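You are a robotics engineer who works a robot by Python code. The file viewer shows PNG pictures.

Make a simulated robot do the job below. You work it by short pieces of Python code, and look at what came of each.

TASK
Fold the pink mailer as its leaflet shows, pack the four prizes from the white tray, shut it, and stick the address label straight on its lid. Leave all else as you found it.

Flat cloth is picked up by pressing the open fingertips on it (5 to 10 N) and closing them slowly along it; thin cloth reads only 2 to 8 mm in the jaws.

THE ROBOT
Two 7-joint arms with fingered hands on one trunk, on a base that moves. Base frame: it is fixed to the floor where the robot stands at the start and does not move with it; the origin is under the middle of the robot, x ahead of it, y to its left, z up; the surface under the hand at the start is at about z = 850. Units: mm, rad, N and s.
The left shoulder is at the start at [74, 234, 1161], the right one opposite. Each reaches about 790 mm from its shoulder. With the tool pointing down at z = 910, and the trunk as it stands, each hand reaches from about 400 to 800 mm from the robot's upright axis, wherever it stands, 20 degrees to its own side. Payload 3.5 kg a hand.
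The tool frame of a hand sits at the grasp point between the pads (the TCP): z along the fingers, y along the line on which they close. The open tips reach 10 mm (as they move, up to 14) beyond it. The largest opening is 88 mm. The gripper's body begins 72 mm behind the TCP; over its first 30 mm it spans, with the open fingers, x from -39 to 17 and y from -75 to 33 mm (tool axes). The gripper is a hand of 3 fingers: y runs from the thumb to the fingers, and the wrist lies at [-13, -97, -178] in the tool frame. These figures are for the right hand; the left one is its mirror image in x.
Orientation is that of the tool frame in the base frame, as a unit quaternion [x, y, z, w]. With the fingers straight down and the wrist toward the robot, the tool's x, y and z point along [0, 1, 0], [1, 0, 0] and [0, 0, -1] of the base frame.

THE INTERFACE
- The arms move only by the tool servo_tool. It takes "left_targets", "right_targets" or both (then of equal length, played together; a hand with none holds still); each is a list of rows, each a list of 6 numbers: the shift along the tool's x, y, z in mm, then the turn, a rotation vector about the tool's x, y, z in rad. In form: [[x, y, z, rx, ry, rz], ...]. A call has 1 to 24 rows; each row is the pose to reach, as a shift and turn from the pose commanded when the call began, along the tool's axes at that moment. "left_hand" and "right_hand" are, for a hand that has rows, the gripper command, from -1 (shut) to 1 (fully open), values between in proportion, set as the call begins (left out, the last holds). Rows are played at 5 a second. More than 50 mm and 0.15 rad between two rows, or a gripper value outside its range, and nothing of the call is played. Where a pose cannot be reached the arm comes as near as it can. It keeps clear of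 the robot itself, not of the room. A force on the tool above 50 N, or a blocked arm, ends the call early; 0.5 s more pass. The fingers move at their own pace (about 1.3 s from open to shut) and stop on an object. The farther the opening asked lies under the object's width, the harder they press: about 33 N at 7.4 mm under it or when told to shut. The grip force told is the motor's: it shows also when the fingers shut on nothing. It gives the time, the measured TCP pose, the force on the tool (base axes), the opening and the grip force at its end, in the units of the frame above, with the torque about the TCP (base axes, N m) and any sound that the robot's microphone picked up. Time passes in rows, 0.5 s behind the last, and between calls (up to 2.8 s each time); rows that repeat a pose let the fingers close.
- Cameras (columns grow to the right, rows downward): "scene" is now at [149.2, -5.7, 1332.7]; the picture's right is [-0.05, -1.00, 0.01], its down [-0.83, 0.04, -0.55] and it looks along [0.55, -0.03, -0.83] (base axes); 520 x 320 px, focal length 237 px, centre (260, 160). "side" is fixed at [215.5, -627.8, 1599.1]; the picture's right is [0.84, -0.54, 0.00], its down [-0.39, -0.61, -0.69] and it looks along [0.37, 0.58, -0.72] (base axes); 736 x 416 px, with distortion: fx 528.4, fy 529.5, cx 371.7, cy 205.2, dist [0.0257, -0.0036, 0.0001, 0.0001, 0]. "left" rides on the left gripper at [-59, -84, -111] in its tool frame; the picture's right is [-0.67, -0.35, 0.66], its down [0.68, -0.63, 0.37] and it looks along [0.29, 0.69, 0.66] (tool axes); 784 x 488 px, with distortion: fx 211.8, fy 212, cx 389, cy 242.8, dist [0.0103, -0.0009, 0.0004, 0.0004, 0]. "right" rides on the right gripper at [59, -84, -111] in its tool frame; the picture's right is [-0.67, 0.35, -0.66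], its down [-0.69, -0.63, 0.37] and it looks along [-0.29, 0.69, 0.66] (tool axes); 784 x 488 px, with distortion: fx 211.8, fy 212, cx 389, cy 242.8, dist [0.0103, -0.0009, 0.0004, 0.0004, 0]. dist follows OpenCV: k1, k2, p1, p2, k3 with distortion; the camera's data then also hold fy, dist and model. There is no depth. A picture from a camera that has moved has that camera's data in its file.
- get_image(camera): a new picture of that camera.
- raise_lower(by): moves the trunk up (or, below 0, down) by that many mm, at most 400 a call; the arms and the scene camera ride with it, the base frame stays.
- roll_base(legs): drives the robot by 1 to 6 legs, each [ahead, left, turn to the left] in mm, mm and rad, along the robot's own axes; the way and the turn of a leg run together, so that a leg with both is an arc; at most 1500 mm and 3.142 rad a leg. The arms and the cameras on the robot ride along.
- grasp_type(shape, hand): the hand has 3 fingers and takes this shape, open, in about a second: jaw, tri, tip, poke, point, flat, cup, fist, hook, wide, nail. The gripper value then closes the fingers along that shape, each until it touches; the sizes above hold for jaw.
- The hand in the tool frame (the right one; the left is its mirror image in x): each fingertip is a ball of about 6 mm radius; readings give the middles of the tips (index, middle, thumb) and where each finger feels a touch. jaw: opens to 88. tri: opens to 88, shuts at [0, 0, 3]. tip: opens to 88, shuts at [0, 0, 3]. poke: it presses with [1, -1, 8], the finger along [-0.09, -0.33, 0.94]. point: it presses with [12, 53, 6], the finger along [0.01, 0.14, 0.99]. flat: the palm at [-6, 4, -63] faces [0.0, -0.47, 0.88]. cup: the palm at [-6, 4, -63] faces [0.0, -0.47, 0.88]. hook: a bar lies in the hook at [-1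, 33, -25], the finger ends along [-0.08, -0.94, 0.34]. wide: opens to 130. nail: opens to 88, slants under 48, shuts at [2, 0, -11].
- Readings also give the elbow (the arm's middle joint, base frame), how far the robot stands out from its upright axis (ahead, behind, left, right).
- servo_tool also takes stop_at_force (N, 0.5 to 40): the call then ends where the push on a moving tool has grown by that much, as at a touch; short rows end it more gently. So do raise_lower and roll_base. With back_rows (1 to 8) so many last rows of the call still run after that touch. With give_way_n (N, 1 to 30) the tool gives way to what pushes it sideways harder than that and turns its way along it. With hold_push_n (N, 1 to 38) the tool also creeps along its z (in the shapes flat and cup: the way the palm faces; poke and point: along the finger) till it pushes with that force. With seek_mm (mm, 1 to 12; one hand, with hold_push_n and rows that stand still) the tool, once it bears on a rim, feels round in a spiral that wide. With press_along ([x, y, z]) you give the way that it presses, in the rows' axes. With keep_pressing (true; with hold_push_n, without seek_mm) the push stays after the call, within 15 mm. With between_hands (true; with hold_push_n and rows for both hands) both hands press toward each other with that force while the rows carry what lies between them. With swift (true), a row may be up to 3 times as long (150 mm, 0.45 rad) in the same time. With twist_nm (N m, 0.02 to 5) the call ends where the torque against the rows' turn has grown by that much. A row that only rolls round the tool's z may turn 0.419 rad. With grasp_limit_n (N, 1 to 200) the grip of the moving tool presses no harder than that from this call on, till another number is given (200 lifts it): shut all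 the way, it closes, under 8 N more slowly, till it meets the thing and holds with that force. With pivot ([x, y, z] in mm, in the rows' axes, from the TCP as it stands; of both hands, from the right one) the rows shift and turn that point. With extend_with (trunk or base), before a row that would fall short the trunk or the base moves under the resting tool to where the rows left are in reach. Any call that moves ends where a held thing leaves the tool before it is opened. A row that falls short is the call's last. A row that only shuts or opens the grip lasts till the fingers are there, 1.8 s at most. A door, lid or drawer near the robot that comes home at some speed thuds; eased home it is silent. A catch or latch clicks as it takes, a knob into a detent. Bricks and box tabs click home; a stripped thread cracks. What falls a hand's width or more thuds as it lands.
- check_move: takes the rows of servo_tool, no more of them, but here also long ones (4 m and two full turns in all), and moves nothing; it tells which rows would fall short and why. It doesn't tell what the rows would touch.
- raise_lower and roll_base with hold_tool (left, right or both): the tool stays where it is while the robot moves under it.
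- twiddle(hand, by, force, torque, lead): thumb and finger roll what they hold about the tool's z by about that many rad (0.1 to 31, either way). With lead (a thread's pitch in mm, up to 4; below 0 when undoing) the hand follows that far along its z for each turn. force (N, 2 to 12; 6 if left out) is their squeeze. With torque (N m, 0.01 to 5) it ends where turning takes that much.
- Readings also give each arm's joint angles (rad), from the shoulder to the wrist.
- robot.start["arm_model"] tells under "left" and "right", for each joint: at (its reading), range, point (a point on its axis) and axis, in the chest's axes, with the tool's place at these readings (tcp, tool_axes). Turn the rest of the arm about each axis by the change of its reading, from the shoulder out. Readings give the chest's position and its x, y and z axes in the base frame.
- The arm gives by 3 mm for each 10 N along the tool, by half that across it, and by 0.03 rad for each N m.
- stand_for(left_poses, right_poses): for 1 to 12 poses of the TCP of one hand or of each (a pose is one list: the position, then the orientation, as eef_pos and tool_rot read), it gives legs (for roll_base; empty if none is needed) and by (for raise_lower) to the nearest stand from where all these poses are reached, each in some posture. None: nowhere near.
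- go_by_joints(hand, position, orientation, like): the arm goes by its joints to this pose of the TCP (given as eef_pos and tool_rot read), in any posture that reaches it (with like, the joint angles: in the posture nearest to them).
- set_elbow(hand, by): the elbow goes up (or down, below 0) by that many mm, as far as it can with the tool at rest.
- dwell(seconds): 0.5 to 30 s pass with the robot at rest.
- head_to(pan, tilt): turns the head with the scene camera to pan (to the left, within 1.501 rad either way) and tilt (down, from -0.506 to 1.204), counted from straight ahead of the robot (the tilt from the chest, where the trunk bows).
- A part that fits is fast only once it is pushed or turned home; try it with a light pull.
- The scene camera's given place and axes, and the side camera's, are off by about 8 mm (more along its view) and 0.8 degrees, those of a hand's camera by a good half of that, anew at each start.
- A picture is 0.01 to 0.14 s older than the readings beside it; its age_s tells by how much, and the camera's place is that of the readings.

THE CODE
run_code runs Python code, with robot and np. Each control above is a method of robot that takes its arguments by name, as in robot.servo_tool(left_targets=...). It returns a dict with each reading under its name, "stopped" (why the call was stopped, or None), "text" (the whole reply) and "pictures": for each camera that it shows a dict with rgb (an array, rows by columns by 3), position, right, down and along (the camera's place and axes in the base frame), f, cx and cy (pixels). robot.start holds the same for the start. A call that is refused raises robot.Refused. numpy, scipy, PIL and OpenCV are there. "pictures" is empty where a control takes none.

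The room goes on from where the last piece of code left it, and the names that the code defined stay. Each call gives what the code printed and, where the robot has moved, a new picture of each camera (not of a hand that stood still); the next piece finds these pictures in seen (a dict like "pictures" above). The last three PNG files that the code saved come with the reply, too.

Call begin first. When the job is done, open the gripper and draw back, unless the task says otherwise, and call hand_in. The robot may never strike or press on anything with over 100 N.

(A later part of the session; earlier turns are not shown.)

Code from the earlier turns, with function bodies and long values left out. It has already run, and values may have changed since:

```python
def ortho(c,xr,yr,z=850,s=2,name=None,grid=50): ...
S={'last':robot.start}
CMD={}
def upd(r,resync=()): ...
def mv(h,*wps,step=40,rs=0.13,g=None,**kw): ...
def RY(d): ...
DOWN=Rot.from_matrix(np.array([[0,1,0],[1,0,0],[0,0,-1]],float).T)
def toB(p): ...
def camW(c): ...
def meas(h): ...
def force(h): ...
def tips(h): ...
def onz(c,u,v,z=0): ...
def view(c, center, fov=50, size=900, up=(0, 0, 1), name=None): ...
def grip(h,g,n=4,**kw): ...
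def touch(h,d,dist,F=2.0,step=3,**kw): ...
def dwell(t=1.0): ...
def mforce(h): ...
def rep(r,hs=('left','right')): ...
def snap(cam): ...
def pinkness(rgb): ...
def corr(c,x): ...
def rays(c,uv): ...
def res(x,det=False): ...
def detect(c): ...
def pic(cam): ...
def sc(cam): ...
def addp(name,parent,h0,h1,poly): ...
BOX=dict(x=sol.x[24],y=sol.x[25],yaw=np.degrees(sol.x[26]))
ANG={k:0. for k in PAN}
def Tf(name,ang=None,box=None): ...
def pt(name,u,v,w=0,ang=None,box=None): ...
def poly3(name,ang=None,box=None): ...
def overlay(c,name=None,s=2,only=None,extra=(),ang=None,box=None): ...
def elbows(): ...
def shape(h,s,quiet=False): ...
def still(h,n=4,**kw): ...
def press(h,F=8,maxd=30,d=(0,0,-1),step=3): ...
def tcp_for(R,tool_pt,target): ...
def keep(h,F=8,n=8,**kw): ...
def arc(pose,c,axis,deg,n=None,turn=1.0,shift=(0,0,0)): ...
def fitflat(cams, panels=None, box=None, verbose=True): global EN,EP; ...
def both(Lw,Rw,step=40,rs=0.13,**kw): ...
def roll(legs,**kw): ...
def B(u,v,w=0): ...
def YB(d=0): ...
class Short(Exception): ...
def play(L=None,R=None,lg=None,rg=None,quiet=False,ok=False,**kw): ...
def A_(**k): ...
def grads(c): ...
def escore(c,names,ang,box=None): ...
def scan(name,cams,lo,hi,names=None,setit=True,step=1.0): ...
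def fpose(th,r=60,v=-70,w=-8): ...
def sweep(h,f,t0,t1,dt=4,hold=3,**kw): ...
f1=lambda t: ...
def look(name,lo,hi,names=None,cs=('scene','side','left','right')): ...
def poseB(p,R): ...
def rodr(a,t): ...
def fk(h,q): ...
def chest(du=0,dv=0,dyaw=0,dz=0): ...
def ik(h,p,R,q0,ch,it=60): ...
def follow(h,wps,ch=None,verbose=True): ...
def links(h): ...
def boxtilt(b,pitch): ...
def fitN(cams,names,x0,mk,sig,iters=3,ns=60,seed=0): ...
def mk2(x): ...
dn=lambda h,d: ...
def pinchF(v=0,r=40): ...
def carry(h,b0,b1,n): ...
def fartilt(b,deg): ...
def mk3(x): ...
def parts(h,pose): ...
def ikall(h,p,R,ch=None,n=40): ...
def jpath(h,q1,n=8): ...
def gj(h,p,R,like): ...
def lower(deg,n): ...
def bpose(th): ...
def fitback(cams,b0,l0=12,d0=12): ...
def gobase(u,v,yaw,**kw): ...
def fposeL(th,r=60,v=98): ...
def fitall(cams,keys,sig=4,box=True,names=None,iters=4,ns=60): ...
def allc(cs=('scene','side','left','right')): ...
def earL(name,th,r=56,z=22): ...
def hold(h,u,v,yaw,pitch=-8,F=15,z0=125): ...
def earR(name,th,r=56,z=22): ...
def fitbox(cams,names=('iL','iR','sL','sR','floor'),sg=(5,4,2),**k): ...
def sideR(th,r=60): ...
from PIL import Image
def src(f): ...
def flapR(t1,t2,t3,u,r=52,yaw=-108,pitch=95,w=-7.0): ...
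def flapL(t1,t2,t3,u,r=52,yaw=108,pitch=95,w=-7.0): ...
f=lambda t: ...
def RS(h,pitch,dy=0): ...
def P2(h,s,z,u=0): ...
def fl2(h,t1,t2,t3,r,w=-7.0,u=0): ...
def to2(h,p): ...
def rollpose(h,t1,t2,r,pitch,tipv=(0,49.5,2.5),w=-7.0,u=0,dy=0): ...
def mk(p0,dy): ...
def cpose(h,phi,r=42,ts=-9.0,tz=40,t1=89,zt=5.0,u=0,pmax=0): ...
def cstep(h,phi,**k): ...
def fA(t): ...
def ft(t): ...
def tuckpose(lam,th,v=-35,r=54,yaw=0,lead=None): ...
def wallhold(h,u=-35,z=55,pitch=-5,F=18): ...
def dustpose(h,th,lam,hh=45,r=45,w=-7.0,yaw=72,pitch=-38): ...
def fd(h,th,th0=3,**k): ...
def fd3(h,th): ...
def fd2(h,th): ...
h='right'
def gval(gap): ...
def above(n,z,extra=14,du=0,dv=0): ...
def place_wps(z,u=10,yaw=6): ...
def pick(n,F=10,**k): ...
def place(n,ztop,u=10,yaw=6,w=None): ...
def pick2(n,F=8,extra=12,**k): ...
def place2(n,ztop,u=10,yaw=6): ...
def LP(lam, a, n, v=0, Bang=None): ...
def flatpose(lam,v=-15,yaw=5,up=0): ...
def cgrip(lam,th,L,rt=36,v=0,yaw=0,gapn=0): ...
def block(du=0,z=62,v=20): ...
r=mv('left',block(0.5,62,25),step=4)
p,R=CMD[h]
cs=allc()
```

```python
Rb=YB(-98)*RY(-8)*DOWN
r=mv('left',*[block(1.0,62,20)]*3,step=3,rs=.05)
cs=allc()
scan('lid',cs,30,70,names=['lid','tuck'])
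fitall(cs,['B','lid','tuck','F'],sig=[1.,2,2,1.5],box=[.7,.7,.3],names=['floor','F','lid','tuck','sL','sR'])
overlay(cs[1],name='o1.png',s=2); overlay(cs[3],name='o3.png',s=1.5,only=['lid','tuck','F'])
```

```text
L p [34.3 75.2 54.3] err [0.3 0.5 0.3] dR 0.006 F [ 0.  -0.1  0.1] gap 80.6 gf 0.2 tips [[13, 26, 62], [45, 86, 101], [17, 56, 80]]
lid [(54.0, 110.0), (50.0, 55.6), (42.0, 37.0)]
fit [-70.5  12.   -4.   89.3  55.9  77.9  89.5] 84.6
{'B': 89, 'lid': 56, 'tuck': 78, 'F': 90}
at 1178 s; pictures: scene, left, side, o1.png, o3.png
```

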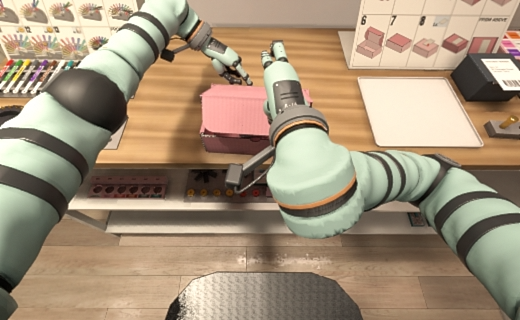

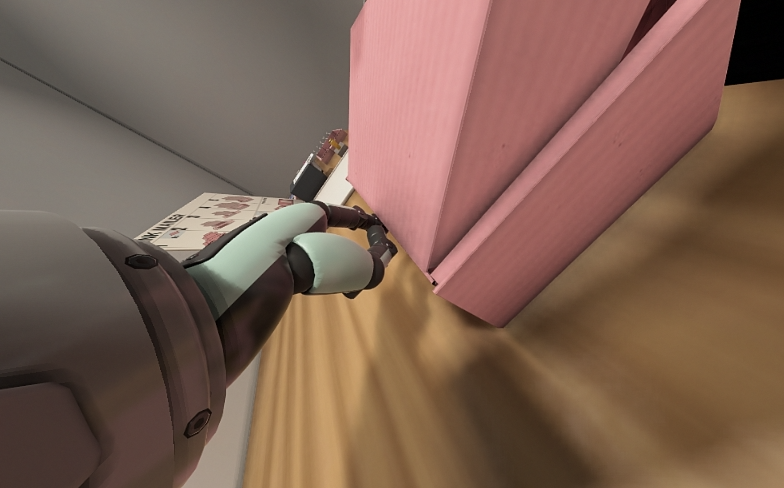

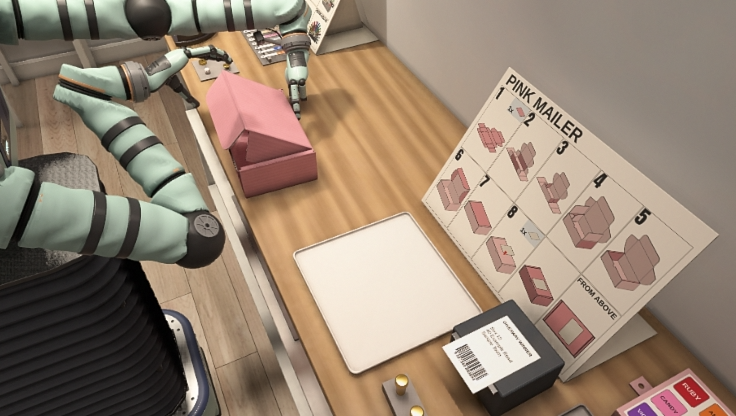

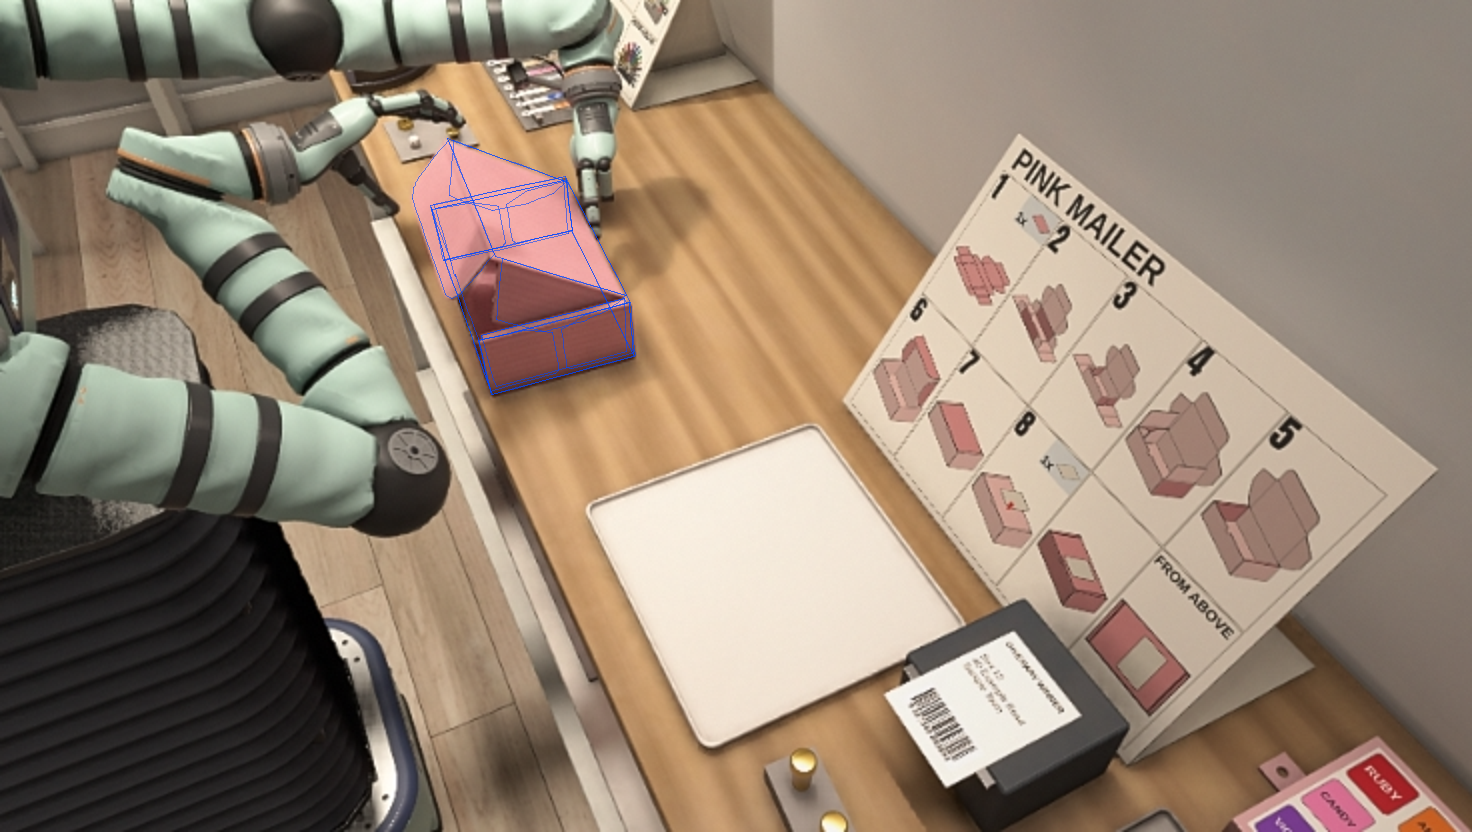

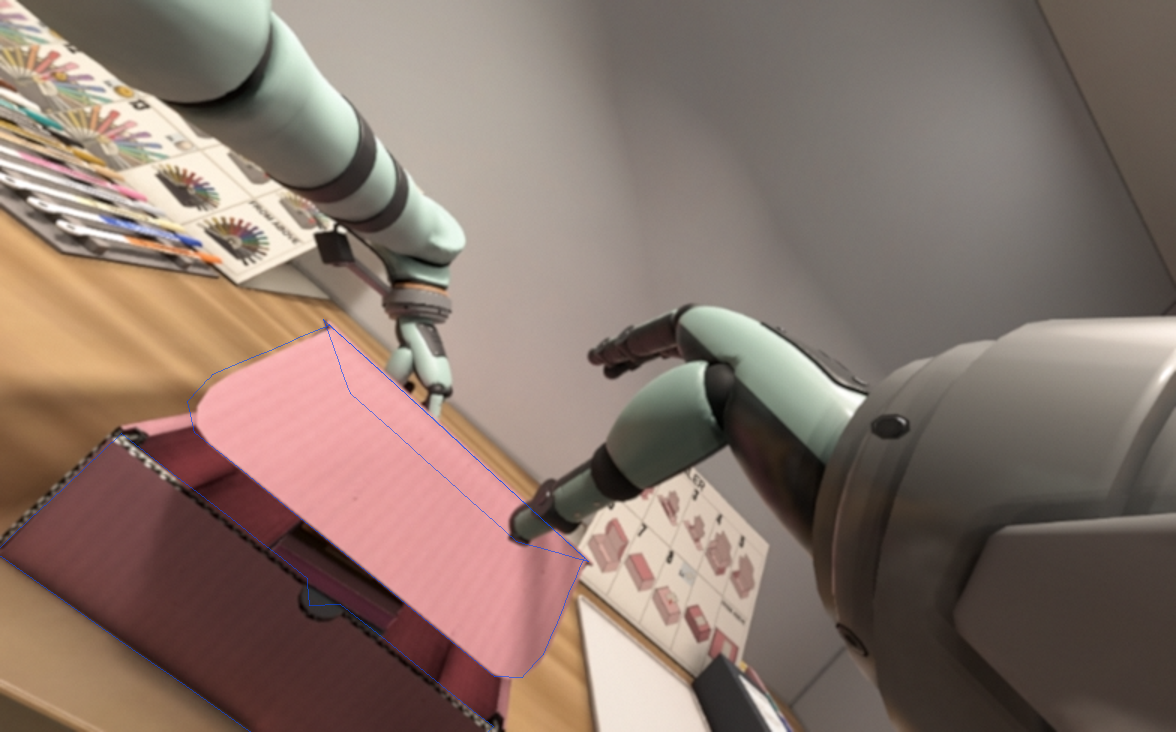

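```python
BOX['y']=11.3
L_=88; yw=8
cg=lambda lam,th,gapn=0: cgrip(lam,th,L_,rt=42,yaw=yw,gapn=gapn)
p,R=cg(55,66,6)
er=follow(h,[(p+R.apply([0,0,-45]),R),(p,R),cg(55,109),cg(69,109)])
mv(h,(p+R.apply([0,0,-50]),R),g=gval(L_-12),step=25,quiet=True,grasp_limit_n=20)
r=mv(h,(p,R),step=8,stop_at_force=1.5)
print(S['last']['right_fingertips'])
if not r['stopped']:
    sweep(h,lambda t:cg(55,t,np.interp(t,[66,85],[6,0])),68,109,dt=3)
    cs=allc()
    ANG.update(tuck=107,lid=57)
    fitall(cs,['B','lid','tuck'],sig=[1.5,3,4],box=[1.5,.7,.5],names=['floor','F','lid','tuck','sL','sR'])
    overlay(cs[1],name='o1.png',s=2); overlay(cs[3],name='o3.png',s=1.5,only=['lid','tuck','F'])
    print((np.linalg.inv(Tf('floor'))@np.r_[pt('tuck',358,0,0),1]).round(1))
```

```text
r err 0 q [1.08, 0.43, -1.49, 2.18, -0.07, -2.35, 2.3] elbow [-269. -291.  133.] wrist [-353.  -16.  132.]
  r err 0 q [1.14, 0.45, -1.5, 2.04, -0.07, -2.22, 2.37] elbow [-259. -293.  150.] wrist [-311.  -13.  115.]
  r err 0 q [1.15, 0.46, -1.54, 1.94, -0.1, -2.15, 2.44] elbow [-258. -294.  152.] wrist [-290.  -14.   92.]
  r err 0 q [1.12, 0.46, -1.45, 2.02, 0.11, -2.11, 2.33] elbow [-262. -298.  147.] wrist [-297.  -14.  119.]
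R p [-136.    13.6  149.7] err [-24.7  -0.2   9.9] dR 0.003 F [-1.5 -0.2  0.6] gap 76.7 gf 0.1 tips [[-117, 20, 189], [-116, 7, 189], [-150, 12, 108]]
  | left_touch: [[-16.0, 52.8, 0.0], -, -] | right_touch: [-, -, [-1.3, -45.6, 8.1]] | stopped in row 5 (right hand): the force on the tool changed by as much as was asked; the commanded pose now lies on the row's line, as far along as the tool got
[[4.8, 44.0, 3.8], [-8.2, 44.0, 3.2], [-0.3, -44.4, 2.5]]
at 1184 s; pictures: scene, right, side
```

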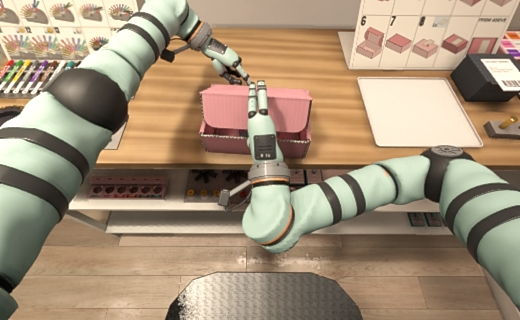

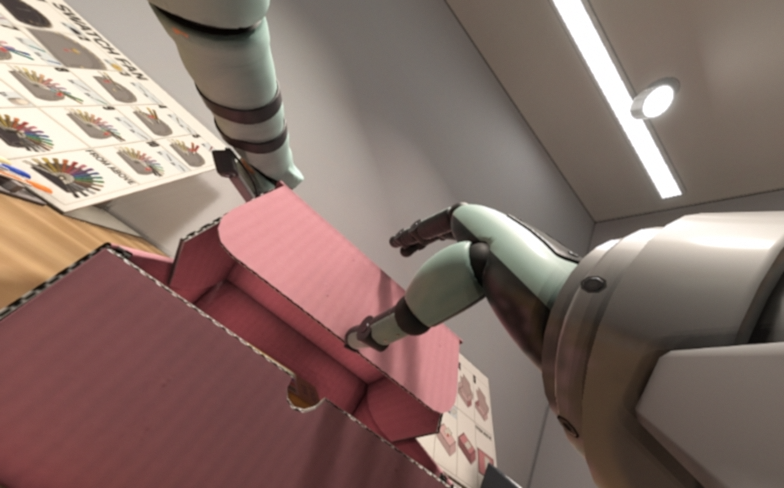

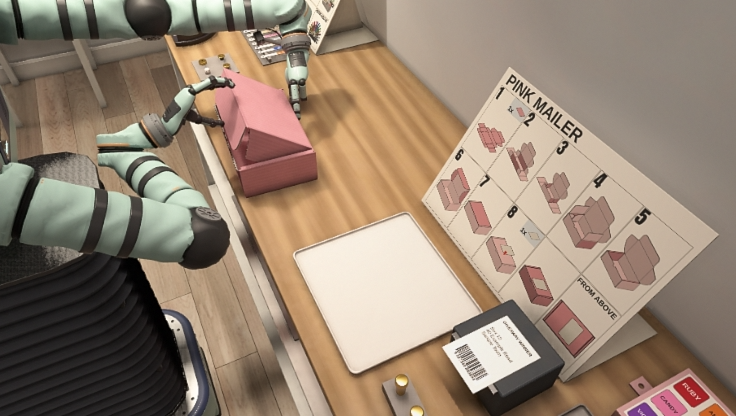

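```python
def cgrip(lam,th,L,rt=36,v=0,yaw=0,gapn=0):
    t=np.radians(th); T=np.array([143.5+rt*np.cos(t)+6.75*np.sin(t),-rt*np.sin(t)+6.75*np.cos(t)])
    dn_=6.75+gapn-T[1]; F_=np.array([T[0]-np.sqrt(L*L-dn_*dn_),6.75+gapn]); rel=np.degrees(np.arcsin(dn_/L)); c=(T+F_)/2
    R=YB(yaw)*RY(-(rel-(90-lam)))*DOWN
    return tcp_for(R,[0,0,3],LP(lam,c[0],c[1],v)),R
print(CMD[h][0],meas(h)[0])
p,R=CMD[h]
mv(h,(p+R.apply([0,0,-30]),R),step=8,quiet=True)
p1,R1=cg(55,64,8)
for w in (cg(55,64,8),cg(55,109),cg(69,109)):
    Ti=np.linalg.inv(Tf('floor')); print([(Ti@np.r_[w[0]+w[1].apply(t),1])[:3].round().tolist() for t in ([0,44,3],[0,-44,3])])
er=follow(h,[(p1+[-40,0,70],YB(yw)*RY(-30)*DOWN),(p1+[0,0,55],R1),(p1,R1),cg(55,109),cg(69,109)])
mv(h,(p1+[-40,0,70],YB(yw)*RY(-30)*DOWN),(p1+[0,0,55],R1),quiet=True)
cs=allc()
fitall(cs,['B','lid','tuck'],sig=[1.,2,3],box=[1,.7,.3],names=['floor','F','lid','tuck','sL','sR'])
overlay(cs[1],name='o1.png',s=2); overlay(cs[3],name='o3.png',s=1.5,only=['lid','tuck','F'])
```

```text
[-136.    13.6  149.7] [-136.    13.6  149.7]
[[5.0, 6.0, 139.0], [-82.0, -6.0, 140.0]]
[[27.0, 6.0, 114.0], [-60.0, -6.0, 116.0]]
[[18.0, 6.0, 101.0], [-67.0, -6.0, 82.0]]
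  r err 0 q [0.94, 0.02, -0.7, 2.27, 0.75, -2.67, 1.8] elbow [-301. -188.   94.] wrist [-321.  -11.  319.]
  r err 16 q [1.0, -0.36, -0.16, 1.88, 0.85, -2.82, 1.5] elbow [-326.  -89.  118.] wrist [-203.   -8.  365.]
  r err 0 q [0.9, -0.25, -0.3, 1.88, 0.96, -2.8, 1.62] elbow [-330. -121.   93.] wrist [-202.   -5.  323.]
  r err 0 q [0.96, -0.02, -0.44, 1.8, 1.09, -2.6, 1.71] elbow [-296. -179.  102.] wrist [-178.   -7.  299.]
  r err 0 q [0.89, 0.17, -0.7, 1.97, 0.78, -2.26, 1.69] elbow [-302. -234.   86.] wrist [-227.   -9.  248.]
L p [34.1 75.1 54. ] err [-0.   0.2 -0.1] dR 0.004 F [-0.5 -0.3 -0.2] gap 80.5 gf 0.0 tips [[12, 26, 62], [44, 86, 101], [16, 56, 80]]
R p [-126.7   12.5  204.1] err [0. 0. 0.] dR 0.000 F [0.2 0.5 0.2] gap 77.7 gf 0.0 tips [[-85, 20, 209], [-83, 7, 211], [-170, 10, 192]]
  | right hand out of reach, approached as far as the arm can: row 10 (row 10: the arm would meet the robot's body; short by 11.0 mm and 0.14 rad)
Traceback (most recent call last):
  File "code143", line 14, in <module>
    mv(h,(p1+[-40,0,70],YB(yw)*RY(-30)*DOWN),(p1+[0,0,55],R1),quiet=True)
    ~~^^^^^^^^^^^^^^^^^^^^^^^^^^^^^^^^^^^^^^^^^^^^^^^^^^^^^^^^^^^^^^^^^^^
  File "code3", line 53, in mv
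    return play(L=ps,lg=g,**kw) if h=='left' else play(R=ps,rg=g,**kw)
                                                  ~~~~^^^^^^^^^^^^^^^^
  File "code25", line 9, in play
    raise Short(str(r['stopped']))
Short: None
at 1187 s; pictures: scene, right, left, side
```

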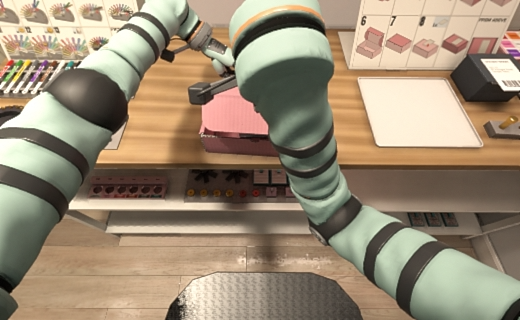

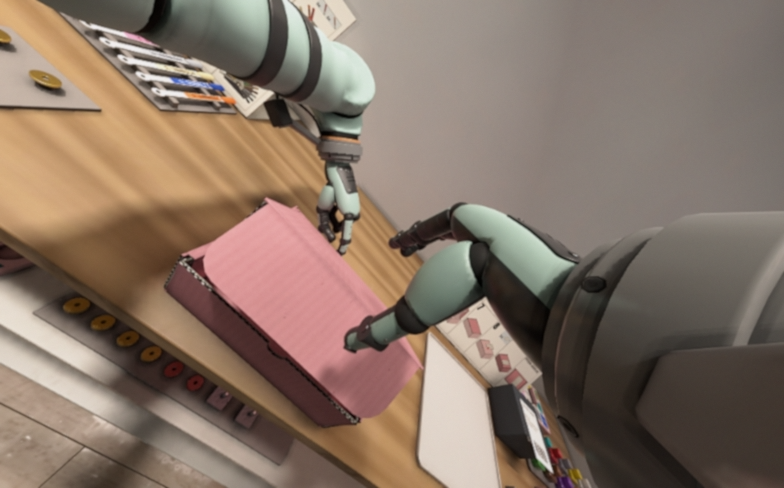

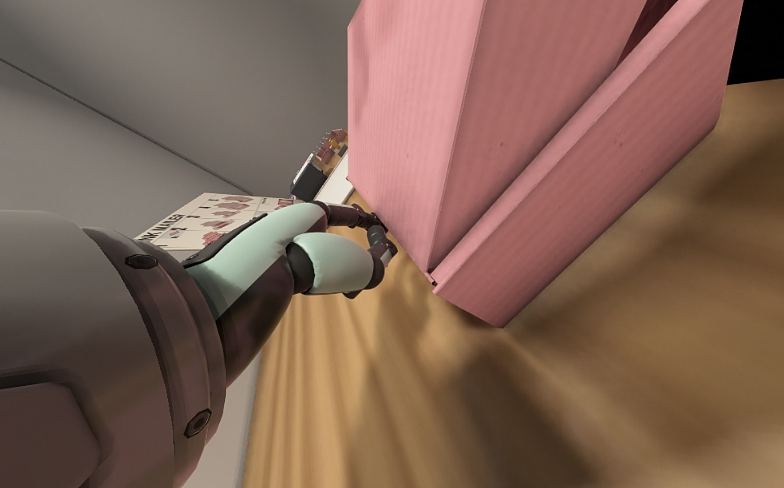

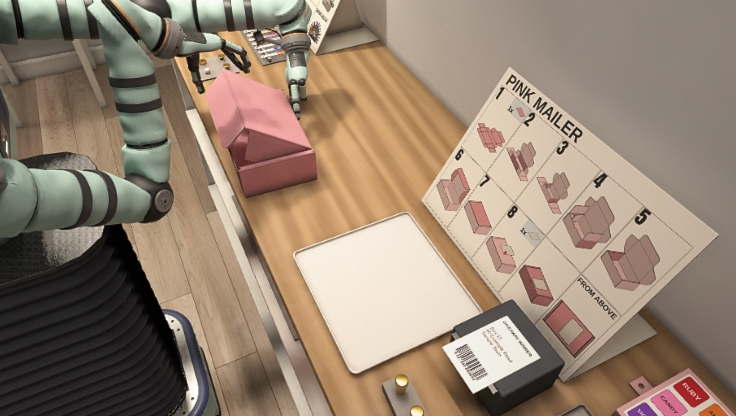

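```python
r=upd(robot.set_elbow(hand='right',by=230),('right',)); rep(r,['right']); elbows()
er=follow(h,[(p1+[0,0,55],R1),(p1,R1),cg(55,109),cg(69,109)])
mv(h,(p1+[0,0,50],R1),quiet=True); elbows()
cs=allc()
fitall(cs,['B','lid','tuck'],sig=[1.,2,3],box=[1,.7,.3],names=['floor','F','lid','tuck','sL','sR'])
overlay(cs[1],name='o1.png',s=2); overlay(cs[3],name='o3.png',s=1.5,only=['lid','tuck','F'])
```

```text
R p [-126.4   12.9  204.4] err [0. 0. 0.] dR 0.000 F [0.2 0.  0. ] gap 77.7 gf 0.1 tips [[-85, 21, 209], [-82, 8, 212], [-170, 10, 192]]
  | right hand out of reach, approached as far as the arm can: row 1
elbows [-214.   236.4  243.4] [-323.1 -120.8   99. ] jL [1.421, 0.347, -0.627, 0.408, 2.283, -1.862, -0.974] jR [0.937, -0.244, -0.405, 2.084, 0.922, -2.89, 1.698]
  r err 16 q [1.0, -0.36, -0.16, 1.88, 0.85, -2.82, 1.49] elbow [-326.  -89.  118.] wrist [-203.   -8.  365.]
  r err 0 q [0.9, -0.26, -0.29, 1.88, 0.95, -2.8, 1.62] elbow [-330. -120.   93.] wrist [-202.   -5.  323.]
  r err 0 q [0.96, -0.02, -0.44, 1.8, 1.09, -2.6, 1.71] elbow [-295. -179.  102.] wrist [-178.   -7.  299.]
  r err 0 q [0.89, 0.17, -0.7, 1.97, 0.78, -2.26, 1.69] elbow [-302. -234.   86.] wrist [-227.   -9.  248.]
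L p [34.1 75.3 54. ] err [ 0.1  0.4 -0.1] dR 0.004 F [-0.7  0.1  0.3] gap 80.5 gf 0.1 tips [[12, 26, 62], [44, 87, 101], [17, 56, 80]]
R p [-126.4   13.   204.4] err [0. 0. 0.] dR 0.000 F [-0.3  0.7  0.2] gap 77.7 gf 0.0 tips [[-85, 21, 209], [-82, 8, 212], [-170, 10, 192]]
  | right hand out of reach, approached as far as the arm can: row 1 (row 1: the arm would meet the robot's body; short by 10.0 mm and 0.122 rad)
Traceback (most recent call last):
  File "code144", line 4, in <module>
    mv(h,(p1+[0,0,50],R1),quiet=True); elbows()
    ~~^^^^^^^^^^^^^^^^^^^^^^^^^^^^^^^
  File "code3", line 53, in mv
    return play(L=ps,lg=g,**kw) if h=='left' else play(R=ps,rg=g,**kw)
                                                  ~~~~^^^^^^^^^^^^^^^^
  File "code25", line 9, in play
    raise Short(str(r['stopped']))
Short: None
at 1188 s; pictures: scene, side
```

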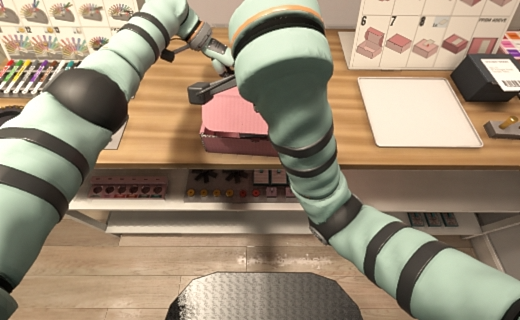

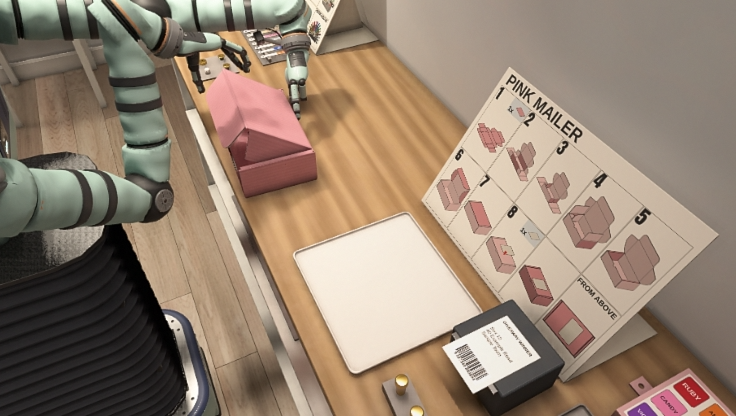

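```python
w=([-90,-170,215],YB(45)*RY(-22)*DOWN)
follow(h,[w])
mv(h,w,quiet=True); elbows()
r=upd(robot.set_elbow(hand='right',by=200),('right',)); rep(r,['right']); elbows()
er=follow(h,[(p1+[0,0,55],R1),(p1,R1),cg(55,109),cg(69,109)])
```

```text
r err 0 q [0.77, 0.33, 0.22, 2.17, 1.65, -2.22, 0.67] elbow [-319. -314.   84.] wrist [-200. -282.  343.]
elbows [-216.9  235.3  245.2] [-326.6 -344.    94.3] jL [1.421, 0.346, -0.627, 0.405, 2.281, -1.862, -0.976] jR [0.742, 0.44, 0.162, 2.197, 1.644, -2.084, 0.679]
R p [ -92.6 -171.8  214.8] err [0. 0. 0.] dR 0.000 F [ 0.8  1.  -0.5] gap 77.7 gf 0.0 tips [[-66, -142, 227], [-56, -151, 229], [-124, -199, 196]]
elbows [-211.7  234.7  243.8] [-375.1 -507.6  283.4] jL [1.422, 0.346, -0.635, 0.401, 2.288, -1.861, -0.979] jR [0.946, 1.37, -0.555, 2.208, 1.501, -0.925, 0.679]
  r err 0 q [1.73, 0.63, -1.16, 1.89, 1.74, -2.0, 2.16] elbow [-216. -291.  348.] wrist [-203.   -5.  378.]
  r err 0 q [1.61, 0.6, -1.21, 1.91, 1.58, -1.95, 2.17] elbow [-215. -292.  310.] wrist [-202.   -5.  323.]
  r err 0 q [1.54, 0.58, -1.21, 1.82, 1.49, -1.89, 2.07] elbow [-215. -291.  287.] wrist [-178.   -7.  299.]
  r err 0 q [1.48, 0.57, -1.32, 1.99, 1.17, -1.94, 2.27] elbow [-219. -296.  264.] wrist [-228.   -9.  248.]
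at 1191 s; pictures: scene, right, side
```

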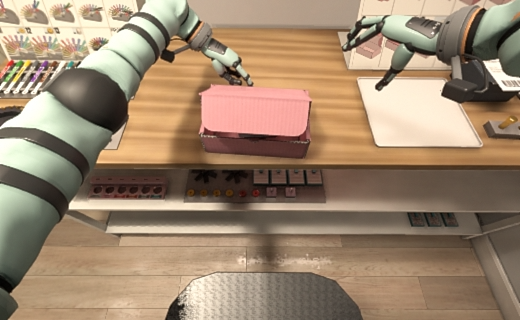

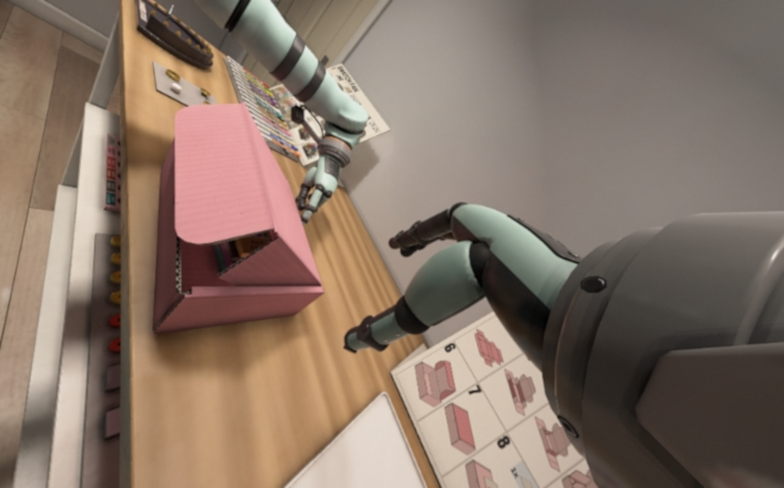

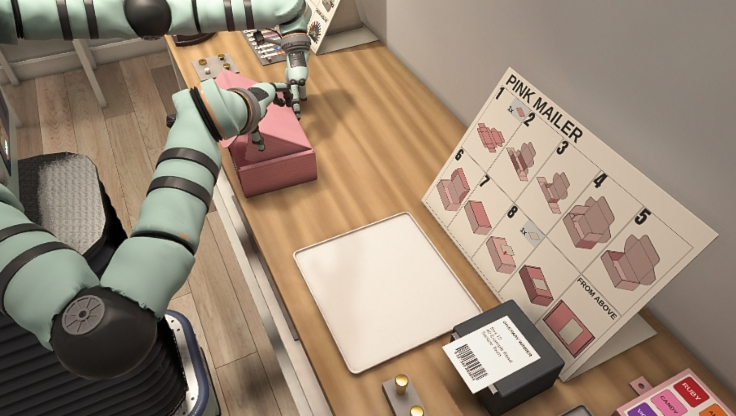

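```python
cs=allc()
fitall(cs,['B','lid','tuck','F'],sig=[1.,2,3,1],box=[1,.7,.3],names=['floor','F','lid','tuck','sL','sR'])
lam=ANG['B']-90+ANG['lid']; print(lam)
yw=12
p1,R1=cg(lam,64,8)
mv(h,(p1+[0,0,50],R1),quiet=True)
r=mv(h,(p1,R1),step=8,stop_at_force=1.5)
if not r['stopped']:
    sweep(h,lambda t:cg(lam,t,np.interp(t,[64,85],[8,0])),66,109,dt=3)
    cs=allc()
    ANG.update(tuck=107,lid=57)
    fitall(cs,['B','lid','tuck'],sig=[1.5,3,4],box=[1.5,.7,.5],names=['floor','F','lid','tuck','sL','sR'])
    overlay(cs[1],name='o1.png',s=2); overlay(cs[3],name='o3.png',s=1.5,only=['lid','tuck','F'])
    print((np.linalg.inv(Tf('floor'))@np.r_[pt('tuck',358,0,0),1]).round(1))
```

```text
fit [-71.5  12.   -4.3  88.7  55.7  79.8  89.6] 102.4
{'B': 89, 'lid': 56, 'tuck': 80, 'F': 90}
54.44801064856192
R p [-109.2   15.   146. ] err [-0.6  0.2  1.1] dR 0.004 F [-0.5  0.  -0.4] gap 77.7 gf 0.0 tips [[-69, 26, 141], [-65, 13, 142], [-154, 9, 145]]
R p [-87.3  14.  121.1] err [-0.4  0.9  1. ] dR 0.007 F [-2.9  0.4  2.7] gap 77.7 gf 5.2 tips [[-46, 25, 116], [-45, 11, 117], [-134, 7, 121]]
  | left_touch: [[-15.5, 54.0, -0.5], -, -] | right_touch: [[6.9, 39.7, 8.7], -, [-0.8, -42.1, 3.7]]
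fit [-71.4  12.6  -3.6  87.4  61.1 103. ] 92.5
{'B': 87, 'lid': 61, 'tuck': 103}
[-66.6   0.   82.9   1. ]
at 1200 s; pictures: scene, right, side, o1.png, o3.png
```

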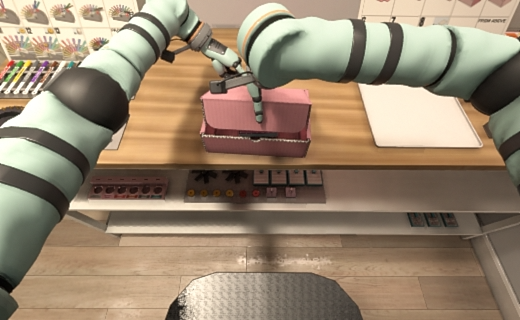

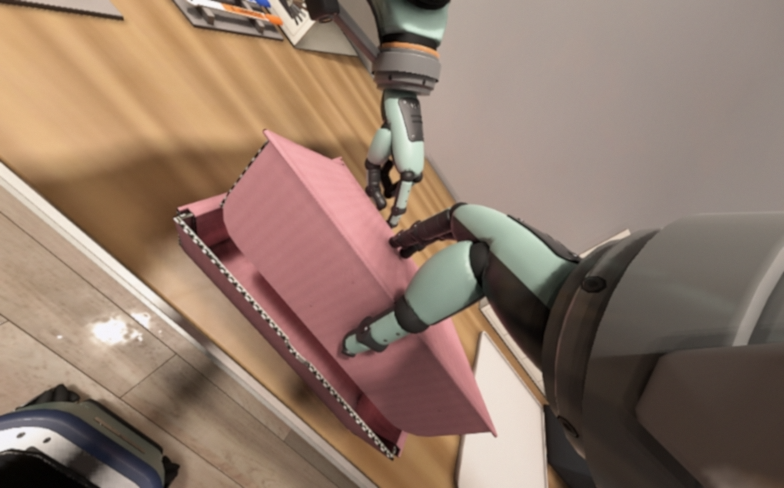

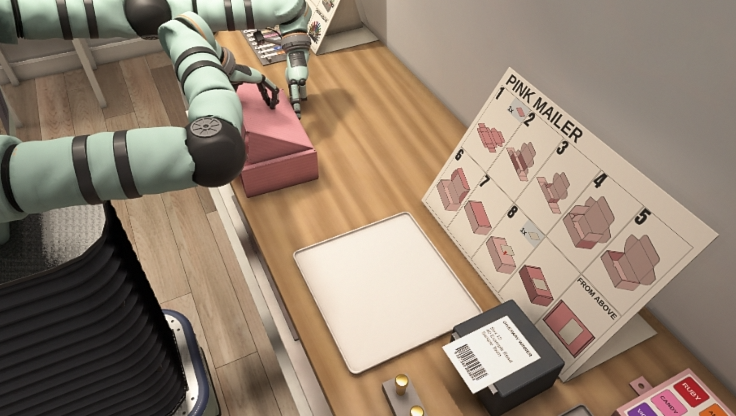

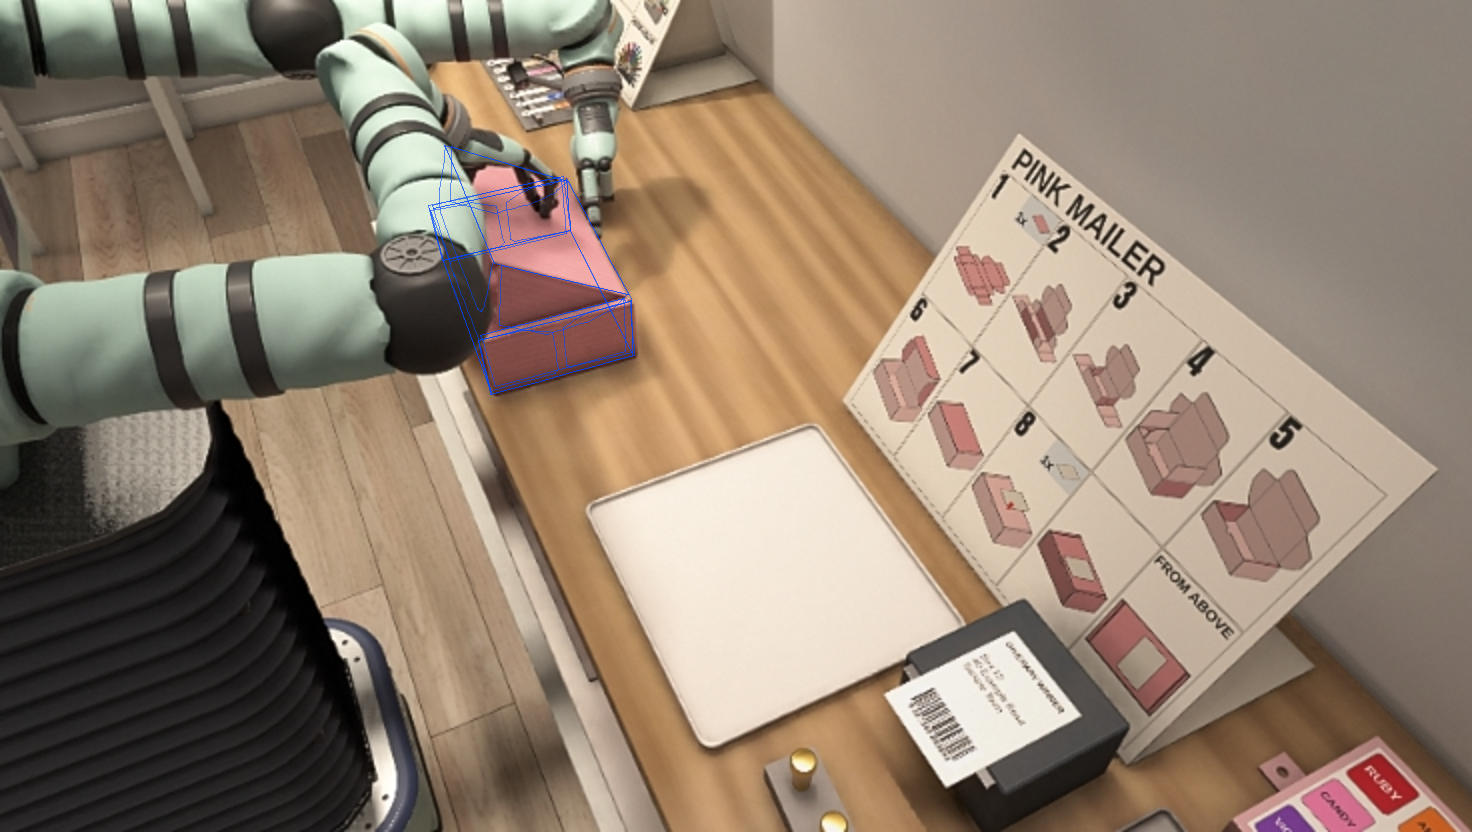

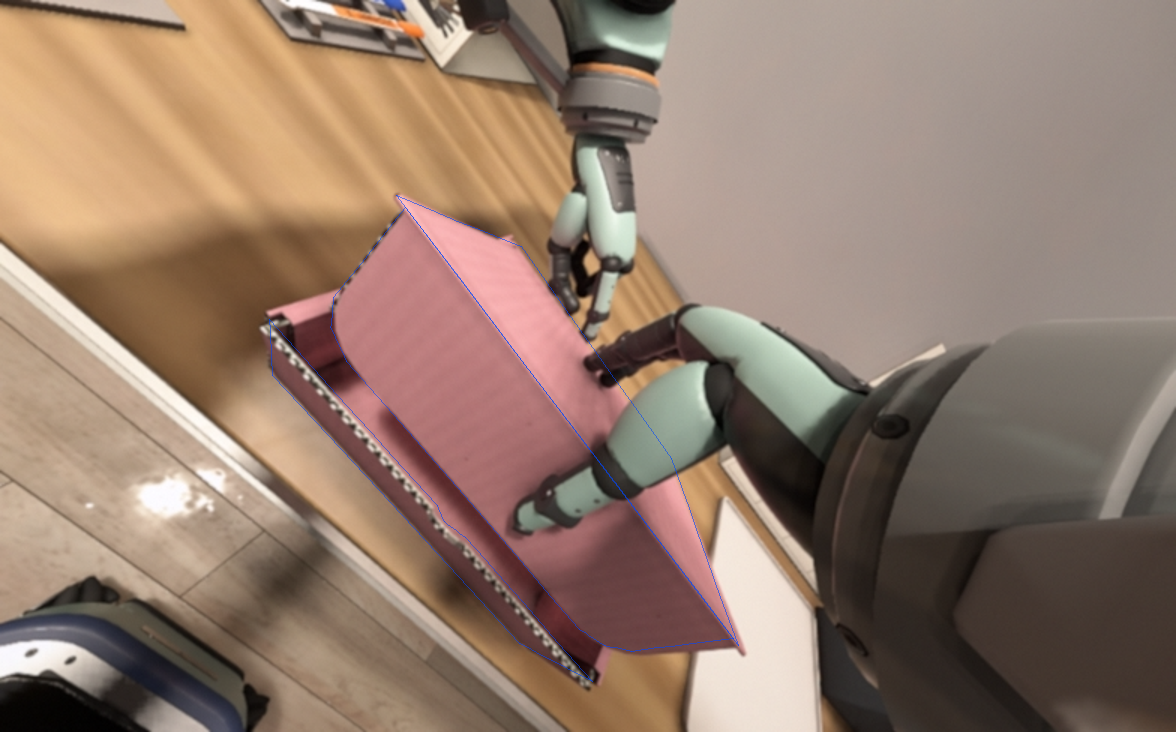

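```python
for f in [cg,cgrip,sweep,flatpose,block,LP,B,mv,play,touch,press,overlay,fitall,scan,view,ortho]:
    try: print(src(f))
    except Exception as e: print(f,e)
print(BOX,ANG)
cs=allc()
print(meas('right'),meas('left'))
```

```text
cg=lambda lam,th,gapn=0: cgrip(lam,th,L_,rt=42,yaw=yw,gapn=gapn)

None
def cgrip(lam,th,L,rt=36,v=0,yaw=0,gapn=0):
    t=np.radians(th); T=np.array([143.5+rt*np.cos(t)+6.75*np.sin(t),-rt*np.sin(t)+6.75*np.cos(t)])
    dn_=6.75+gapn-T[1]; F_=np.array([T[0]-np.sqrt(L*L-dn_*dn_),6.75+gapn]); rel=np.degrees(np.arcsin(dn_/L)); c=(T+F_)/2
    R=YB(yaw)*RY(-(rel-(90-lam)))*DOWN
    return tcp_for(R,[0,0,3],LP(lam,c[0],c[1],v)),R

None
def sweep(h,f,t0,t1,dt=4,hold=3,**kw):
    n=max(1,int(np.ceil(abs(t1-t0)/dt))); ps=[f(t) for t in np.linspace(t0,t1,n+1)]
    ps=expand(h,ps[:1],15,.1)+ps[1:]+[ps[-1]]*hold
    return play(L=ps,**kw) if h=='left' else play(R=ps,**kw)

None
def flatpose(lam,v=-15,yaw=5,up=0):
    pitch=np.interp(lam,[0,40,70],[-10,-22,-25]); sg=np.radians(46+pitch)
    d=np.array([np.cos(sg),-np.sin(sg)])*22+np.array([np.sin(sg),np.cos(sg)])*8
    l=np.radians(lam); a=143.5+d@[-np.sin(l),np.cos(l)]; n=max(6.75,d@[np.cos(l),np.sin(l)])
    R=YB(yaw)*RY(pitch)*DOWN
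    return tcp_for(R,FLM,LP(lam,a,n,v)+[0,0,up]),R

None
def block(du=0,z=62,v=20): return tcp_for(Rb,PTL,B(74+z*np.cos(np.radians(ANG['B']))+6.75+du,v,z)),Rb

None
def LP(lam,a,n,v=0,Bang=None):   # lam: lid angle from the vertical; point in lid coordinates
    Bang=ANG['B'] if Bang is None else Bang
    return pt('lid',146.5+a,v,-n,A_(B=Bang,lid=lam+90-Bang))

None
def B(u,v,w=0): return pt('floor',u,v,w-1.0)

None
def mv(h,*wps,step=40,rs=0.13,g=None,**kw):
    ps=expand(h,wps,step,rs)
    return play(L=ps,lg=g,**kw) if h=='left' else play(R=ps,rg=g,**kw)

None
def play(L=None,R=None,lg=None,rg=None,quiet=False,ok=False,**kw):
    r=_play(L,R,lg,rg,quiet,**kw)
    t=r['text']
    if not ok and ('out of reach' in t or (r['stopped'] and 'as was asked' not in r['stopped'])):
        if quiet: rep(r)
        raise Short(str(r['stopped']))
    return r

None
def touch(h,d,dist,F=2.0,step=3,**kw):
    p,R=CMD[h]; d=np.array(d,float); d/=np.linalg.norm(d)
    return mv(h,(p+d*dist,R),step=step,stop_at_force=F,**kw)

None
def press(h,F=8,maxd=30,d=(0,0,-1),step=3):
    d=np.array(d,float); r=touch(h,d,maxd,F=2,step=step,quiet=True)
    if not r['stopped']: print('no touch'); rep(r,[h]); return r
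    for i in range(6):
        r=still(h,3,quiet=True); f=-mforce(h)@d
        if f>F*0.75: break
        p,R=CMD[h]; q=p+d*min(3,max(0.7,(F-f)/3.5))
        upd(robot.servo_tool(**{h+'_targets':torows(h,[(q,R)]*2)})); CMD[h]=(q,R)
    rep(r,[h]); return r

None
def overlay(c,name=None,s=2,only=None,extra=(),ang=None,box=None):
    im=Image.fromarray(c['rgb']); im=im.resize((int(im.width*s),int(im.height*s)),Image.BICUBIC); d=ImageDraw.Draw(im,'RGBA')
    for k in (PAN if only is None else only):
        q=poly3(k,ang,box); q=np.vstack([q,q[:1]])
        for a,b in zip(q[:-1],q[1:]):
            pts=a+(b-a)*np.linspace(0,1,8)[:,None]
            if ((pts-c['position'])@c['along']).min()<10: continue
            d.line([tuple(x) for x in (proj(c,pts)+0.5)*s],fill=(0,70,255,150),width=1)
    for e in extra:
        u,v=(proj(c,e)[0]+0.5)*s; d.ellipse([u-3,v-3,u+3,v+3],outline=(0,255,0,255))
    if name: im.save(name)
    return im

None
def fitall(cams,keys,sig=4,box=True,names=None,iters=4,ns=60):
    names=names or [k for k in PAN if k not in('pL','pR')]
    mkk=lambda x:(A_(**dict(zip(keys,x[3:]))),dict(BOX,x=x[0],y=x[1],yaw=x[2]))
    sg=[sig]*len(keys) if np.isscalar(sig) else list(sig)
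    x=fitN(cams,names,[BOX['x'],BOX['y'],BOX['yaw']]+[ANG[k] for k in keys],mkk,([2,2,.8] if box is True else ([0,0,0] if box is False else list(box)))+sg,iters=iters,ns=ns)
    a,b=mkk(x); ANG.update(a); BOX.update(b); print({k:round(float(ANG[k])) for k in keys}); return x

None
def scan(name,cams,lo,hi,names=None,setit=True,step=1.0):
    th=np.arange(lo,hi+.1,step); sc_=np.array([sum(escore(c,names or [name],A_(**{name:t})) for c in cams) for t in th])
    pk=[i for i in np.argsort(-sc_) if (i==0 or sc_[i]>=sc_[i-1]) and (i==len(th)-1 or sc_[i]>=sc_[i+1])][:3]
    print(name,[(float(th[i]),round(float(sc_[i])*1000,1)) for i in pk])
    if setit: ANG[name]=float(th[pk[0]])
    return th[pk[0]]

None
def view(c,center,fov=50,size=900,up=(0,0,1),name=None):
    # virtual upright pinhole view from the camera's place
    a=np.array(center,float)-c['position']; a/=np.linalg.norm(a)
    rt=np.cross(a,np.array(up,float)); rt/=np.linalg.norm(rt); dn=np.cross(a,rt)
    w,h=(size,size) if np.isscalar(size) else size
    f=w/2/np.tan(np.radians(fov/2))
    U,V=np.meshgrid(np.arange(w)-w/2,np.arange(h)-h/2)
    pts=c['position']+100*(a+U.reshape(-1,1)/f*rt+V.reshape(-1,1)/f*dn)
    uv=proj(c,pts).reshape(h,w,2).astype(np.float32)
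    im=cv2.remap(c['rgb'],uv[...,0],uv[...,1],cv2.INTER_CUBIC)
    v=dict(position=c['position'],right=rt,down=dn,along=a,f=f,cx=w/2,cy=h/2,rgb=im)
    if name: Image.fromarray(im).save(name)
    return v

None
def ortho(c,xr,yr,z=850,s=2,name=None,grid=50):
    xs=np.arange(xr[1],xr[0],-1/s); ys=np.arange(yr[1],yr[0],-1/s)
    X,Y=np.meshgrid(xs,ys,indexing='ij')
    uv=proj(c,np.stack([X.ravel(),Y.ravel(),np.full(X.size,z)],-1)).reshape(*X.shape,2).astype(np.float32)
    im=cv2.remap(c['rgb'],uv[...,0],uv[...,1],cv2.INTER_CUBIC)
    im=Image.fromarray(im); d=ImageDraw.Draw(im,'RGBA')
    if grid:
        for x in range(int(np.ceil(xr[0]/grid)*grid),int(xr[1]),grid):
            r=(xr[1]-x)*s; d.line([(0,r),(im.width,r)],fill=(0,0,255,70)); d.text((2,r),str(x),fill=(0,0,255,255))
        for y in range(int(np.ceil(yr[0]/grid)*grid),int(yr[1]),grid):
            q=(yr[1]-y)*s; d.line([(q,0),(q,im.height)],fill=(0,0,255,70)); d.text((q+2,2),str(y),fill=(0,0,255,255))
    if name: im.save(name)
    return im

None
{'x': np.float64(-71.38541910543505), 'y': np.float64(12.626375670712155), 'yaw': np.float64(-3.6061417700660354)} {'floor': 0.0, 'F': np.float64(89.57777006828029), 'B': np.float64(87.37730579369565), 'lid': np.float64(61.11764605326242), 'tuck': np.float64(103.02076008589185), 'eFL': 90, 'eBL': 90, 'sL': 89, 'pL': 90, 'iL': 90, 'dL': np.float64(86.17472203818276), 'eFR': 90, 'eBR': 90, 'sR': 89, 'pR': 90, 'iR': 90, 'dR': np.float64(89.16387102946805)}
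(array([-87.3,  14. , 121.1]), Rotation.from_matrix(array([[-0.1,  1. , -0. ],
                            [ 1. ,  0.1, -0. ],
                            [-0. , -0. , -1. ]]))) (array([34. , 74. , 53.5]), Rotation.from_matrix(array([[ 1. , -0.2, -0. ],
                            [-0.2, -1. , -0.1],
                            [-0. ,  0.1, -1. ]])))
at 1200 s; pictures: none, as the robot has not moved
```

```python
cs=allc()
Image.fromarray(cs[0]['rgb']).resize((1040,640),Image.BICUBIC).save('a.png')
view(cs[1],B(-30,0,80),fov=26,size=(1000,800),name='b.png')
Image.fromarray(cs[3]['rgb']).resize((1176,732),Image.BICUBIC).save('c.png')
print(L_,yw)
```

```text
88 12
at 1200 s; pictures: a.png, b.png, c.png
```

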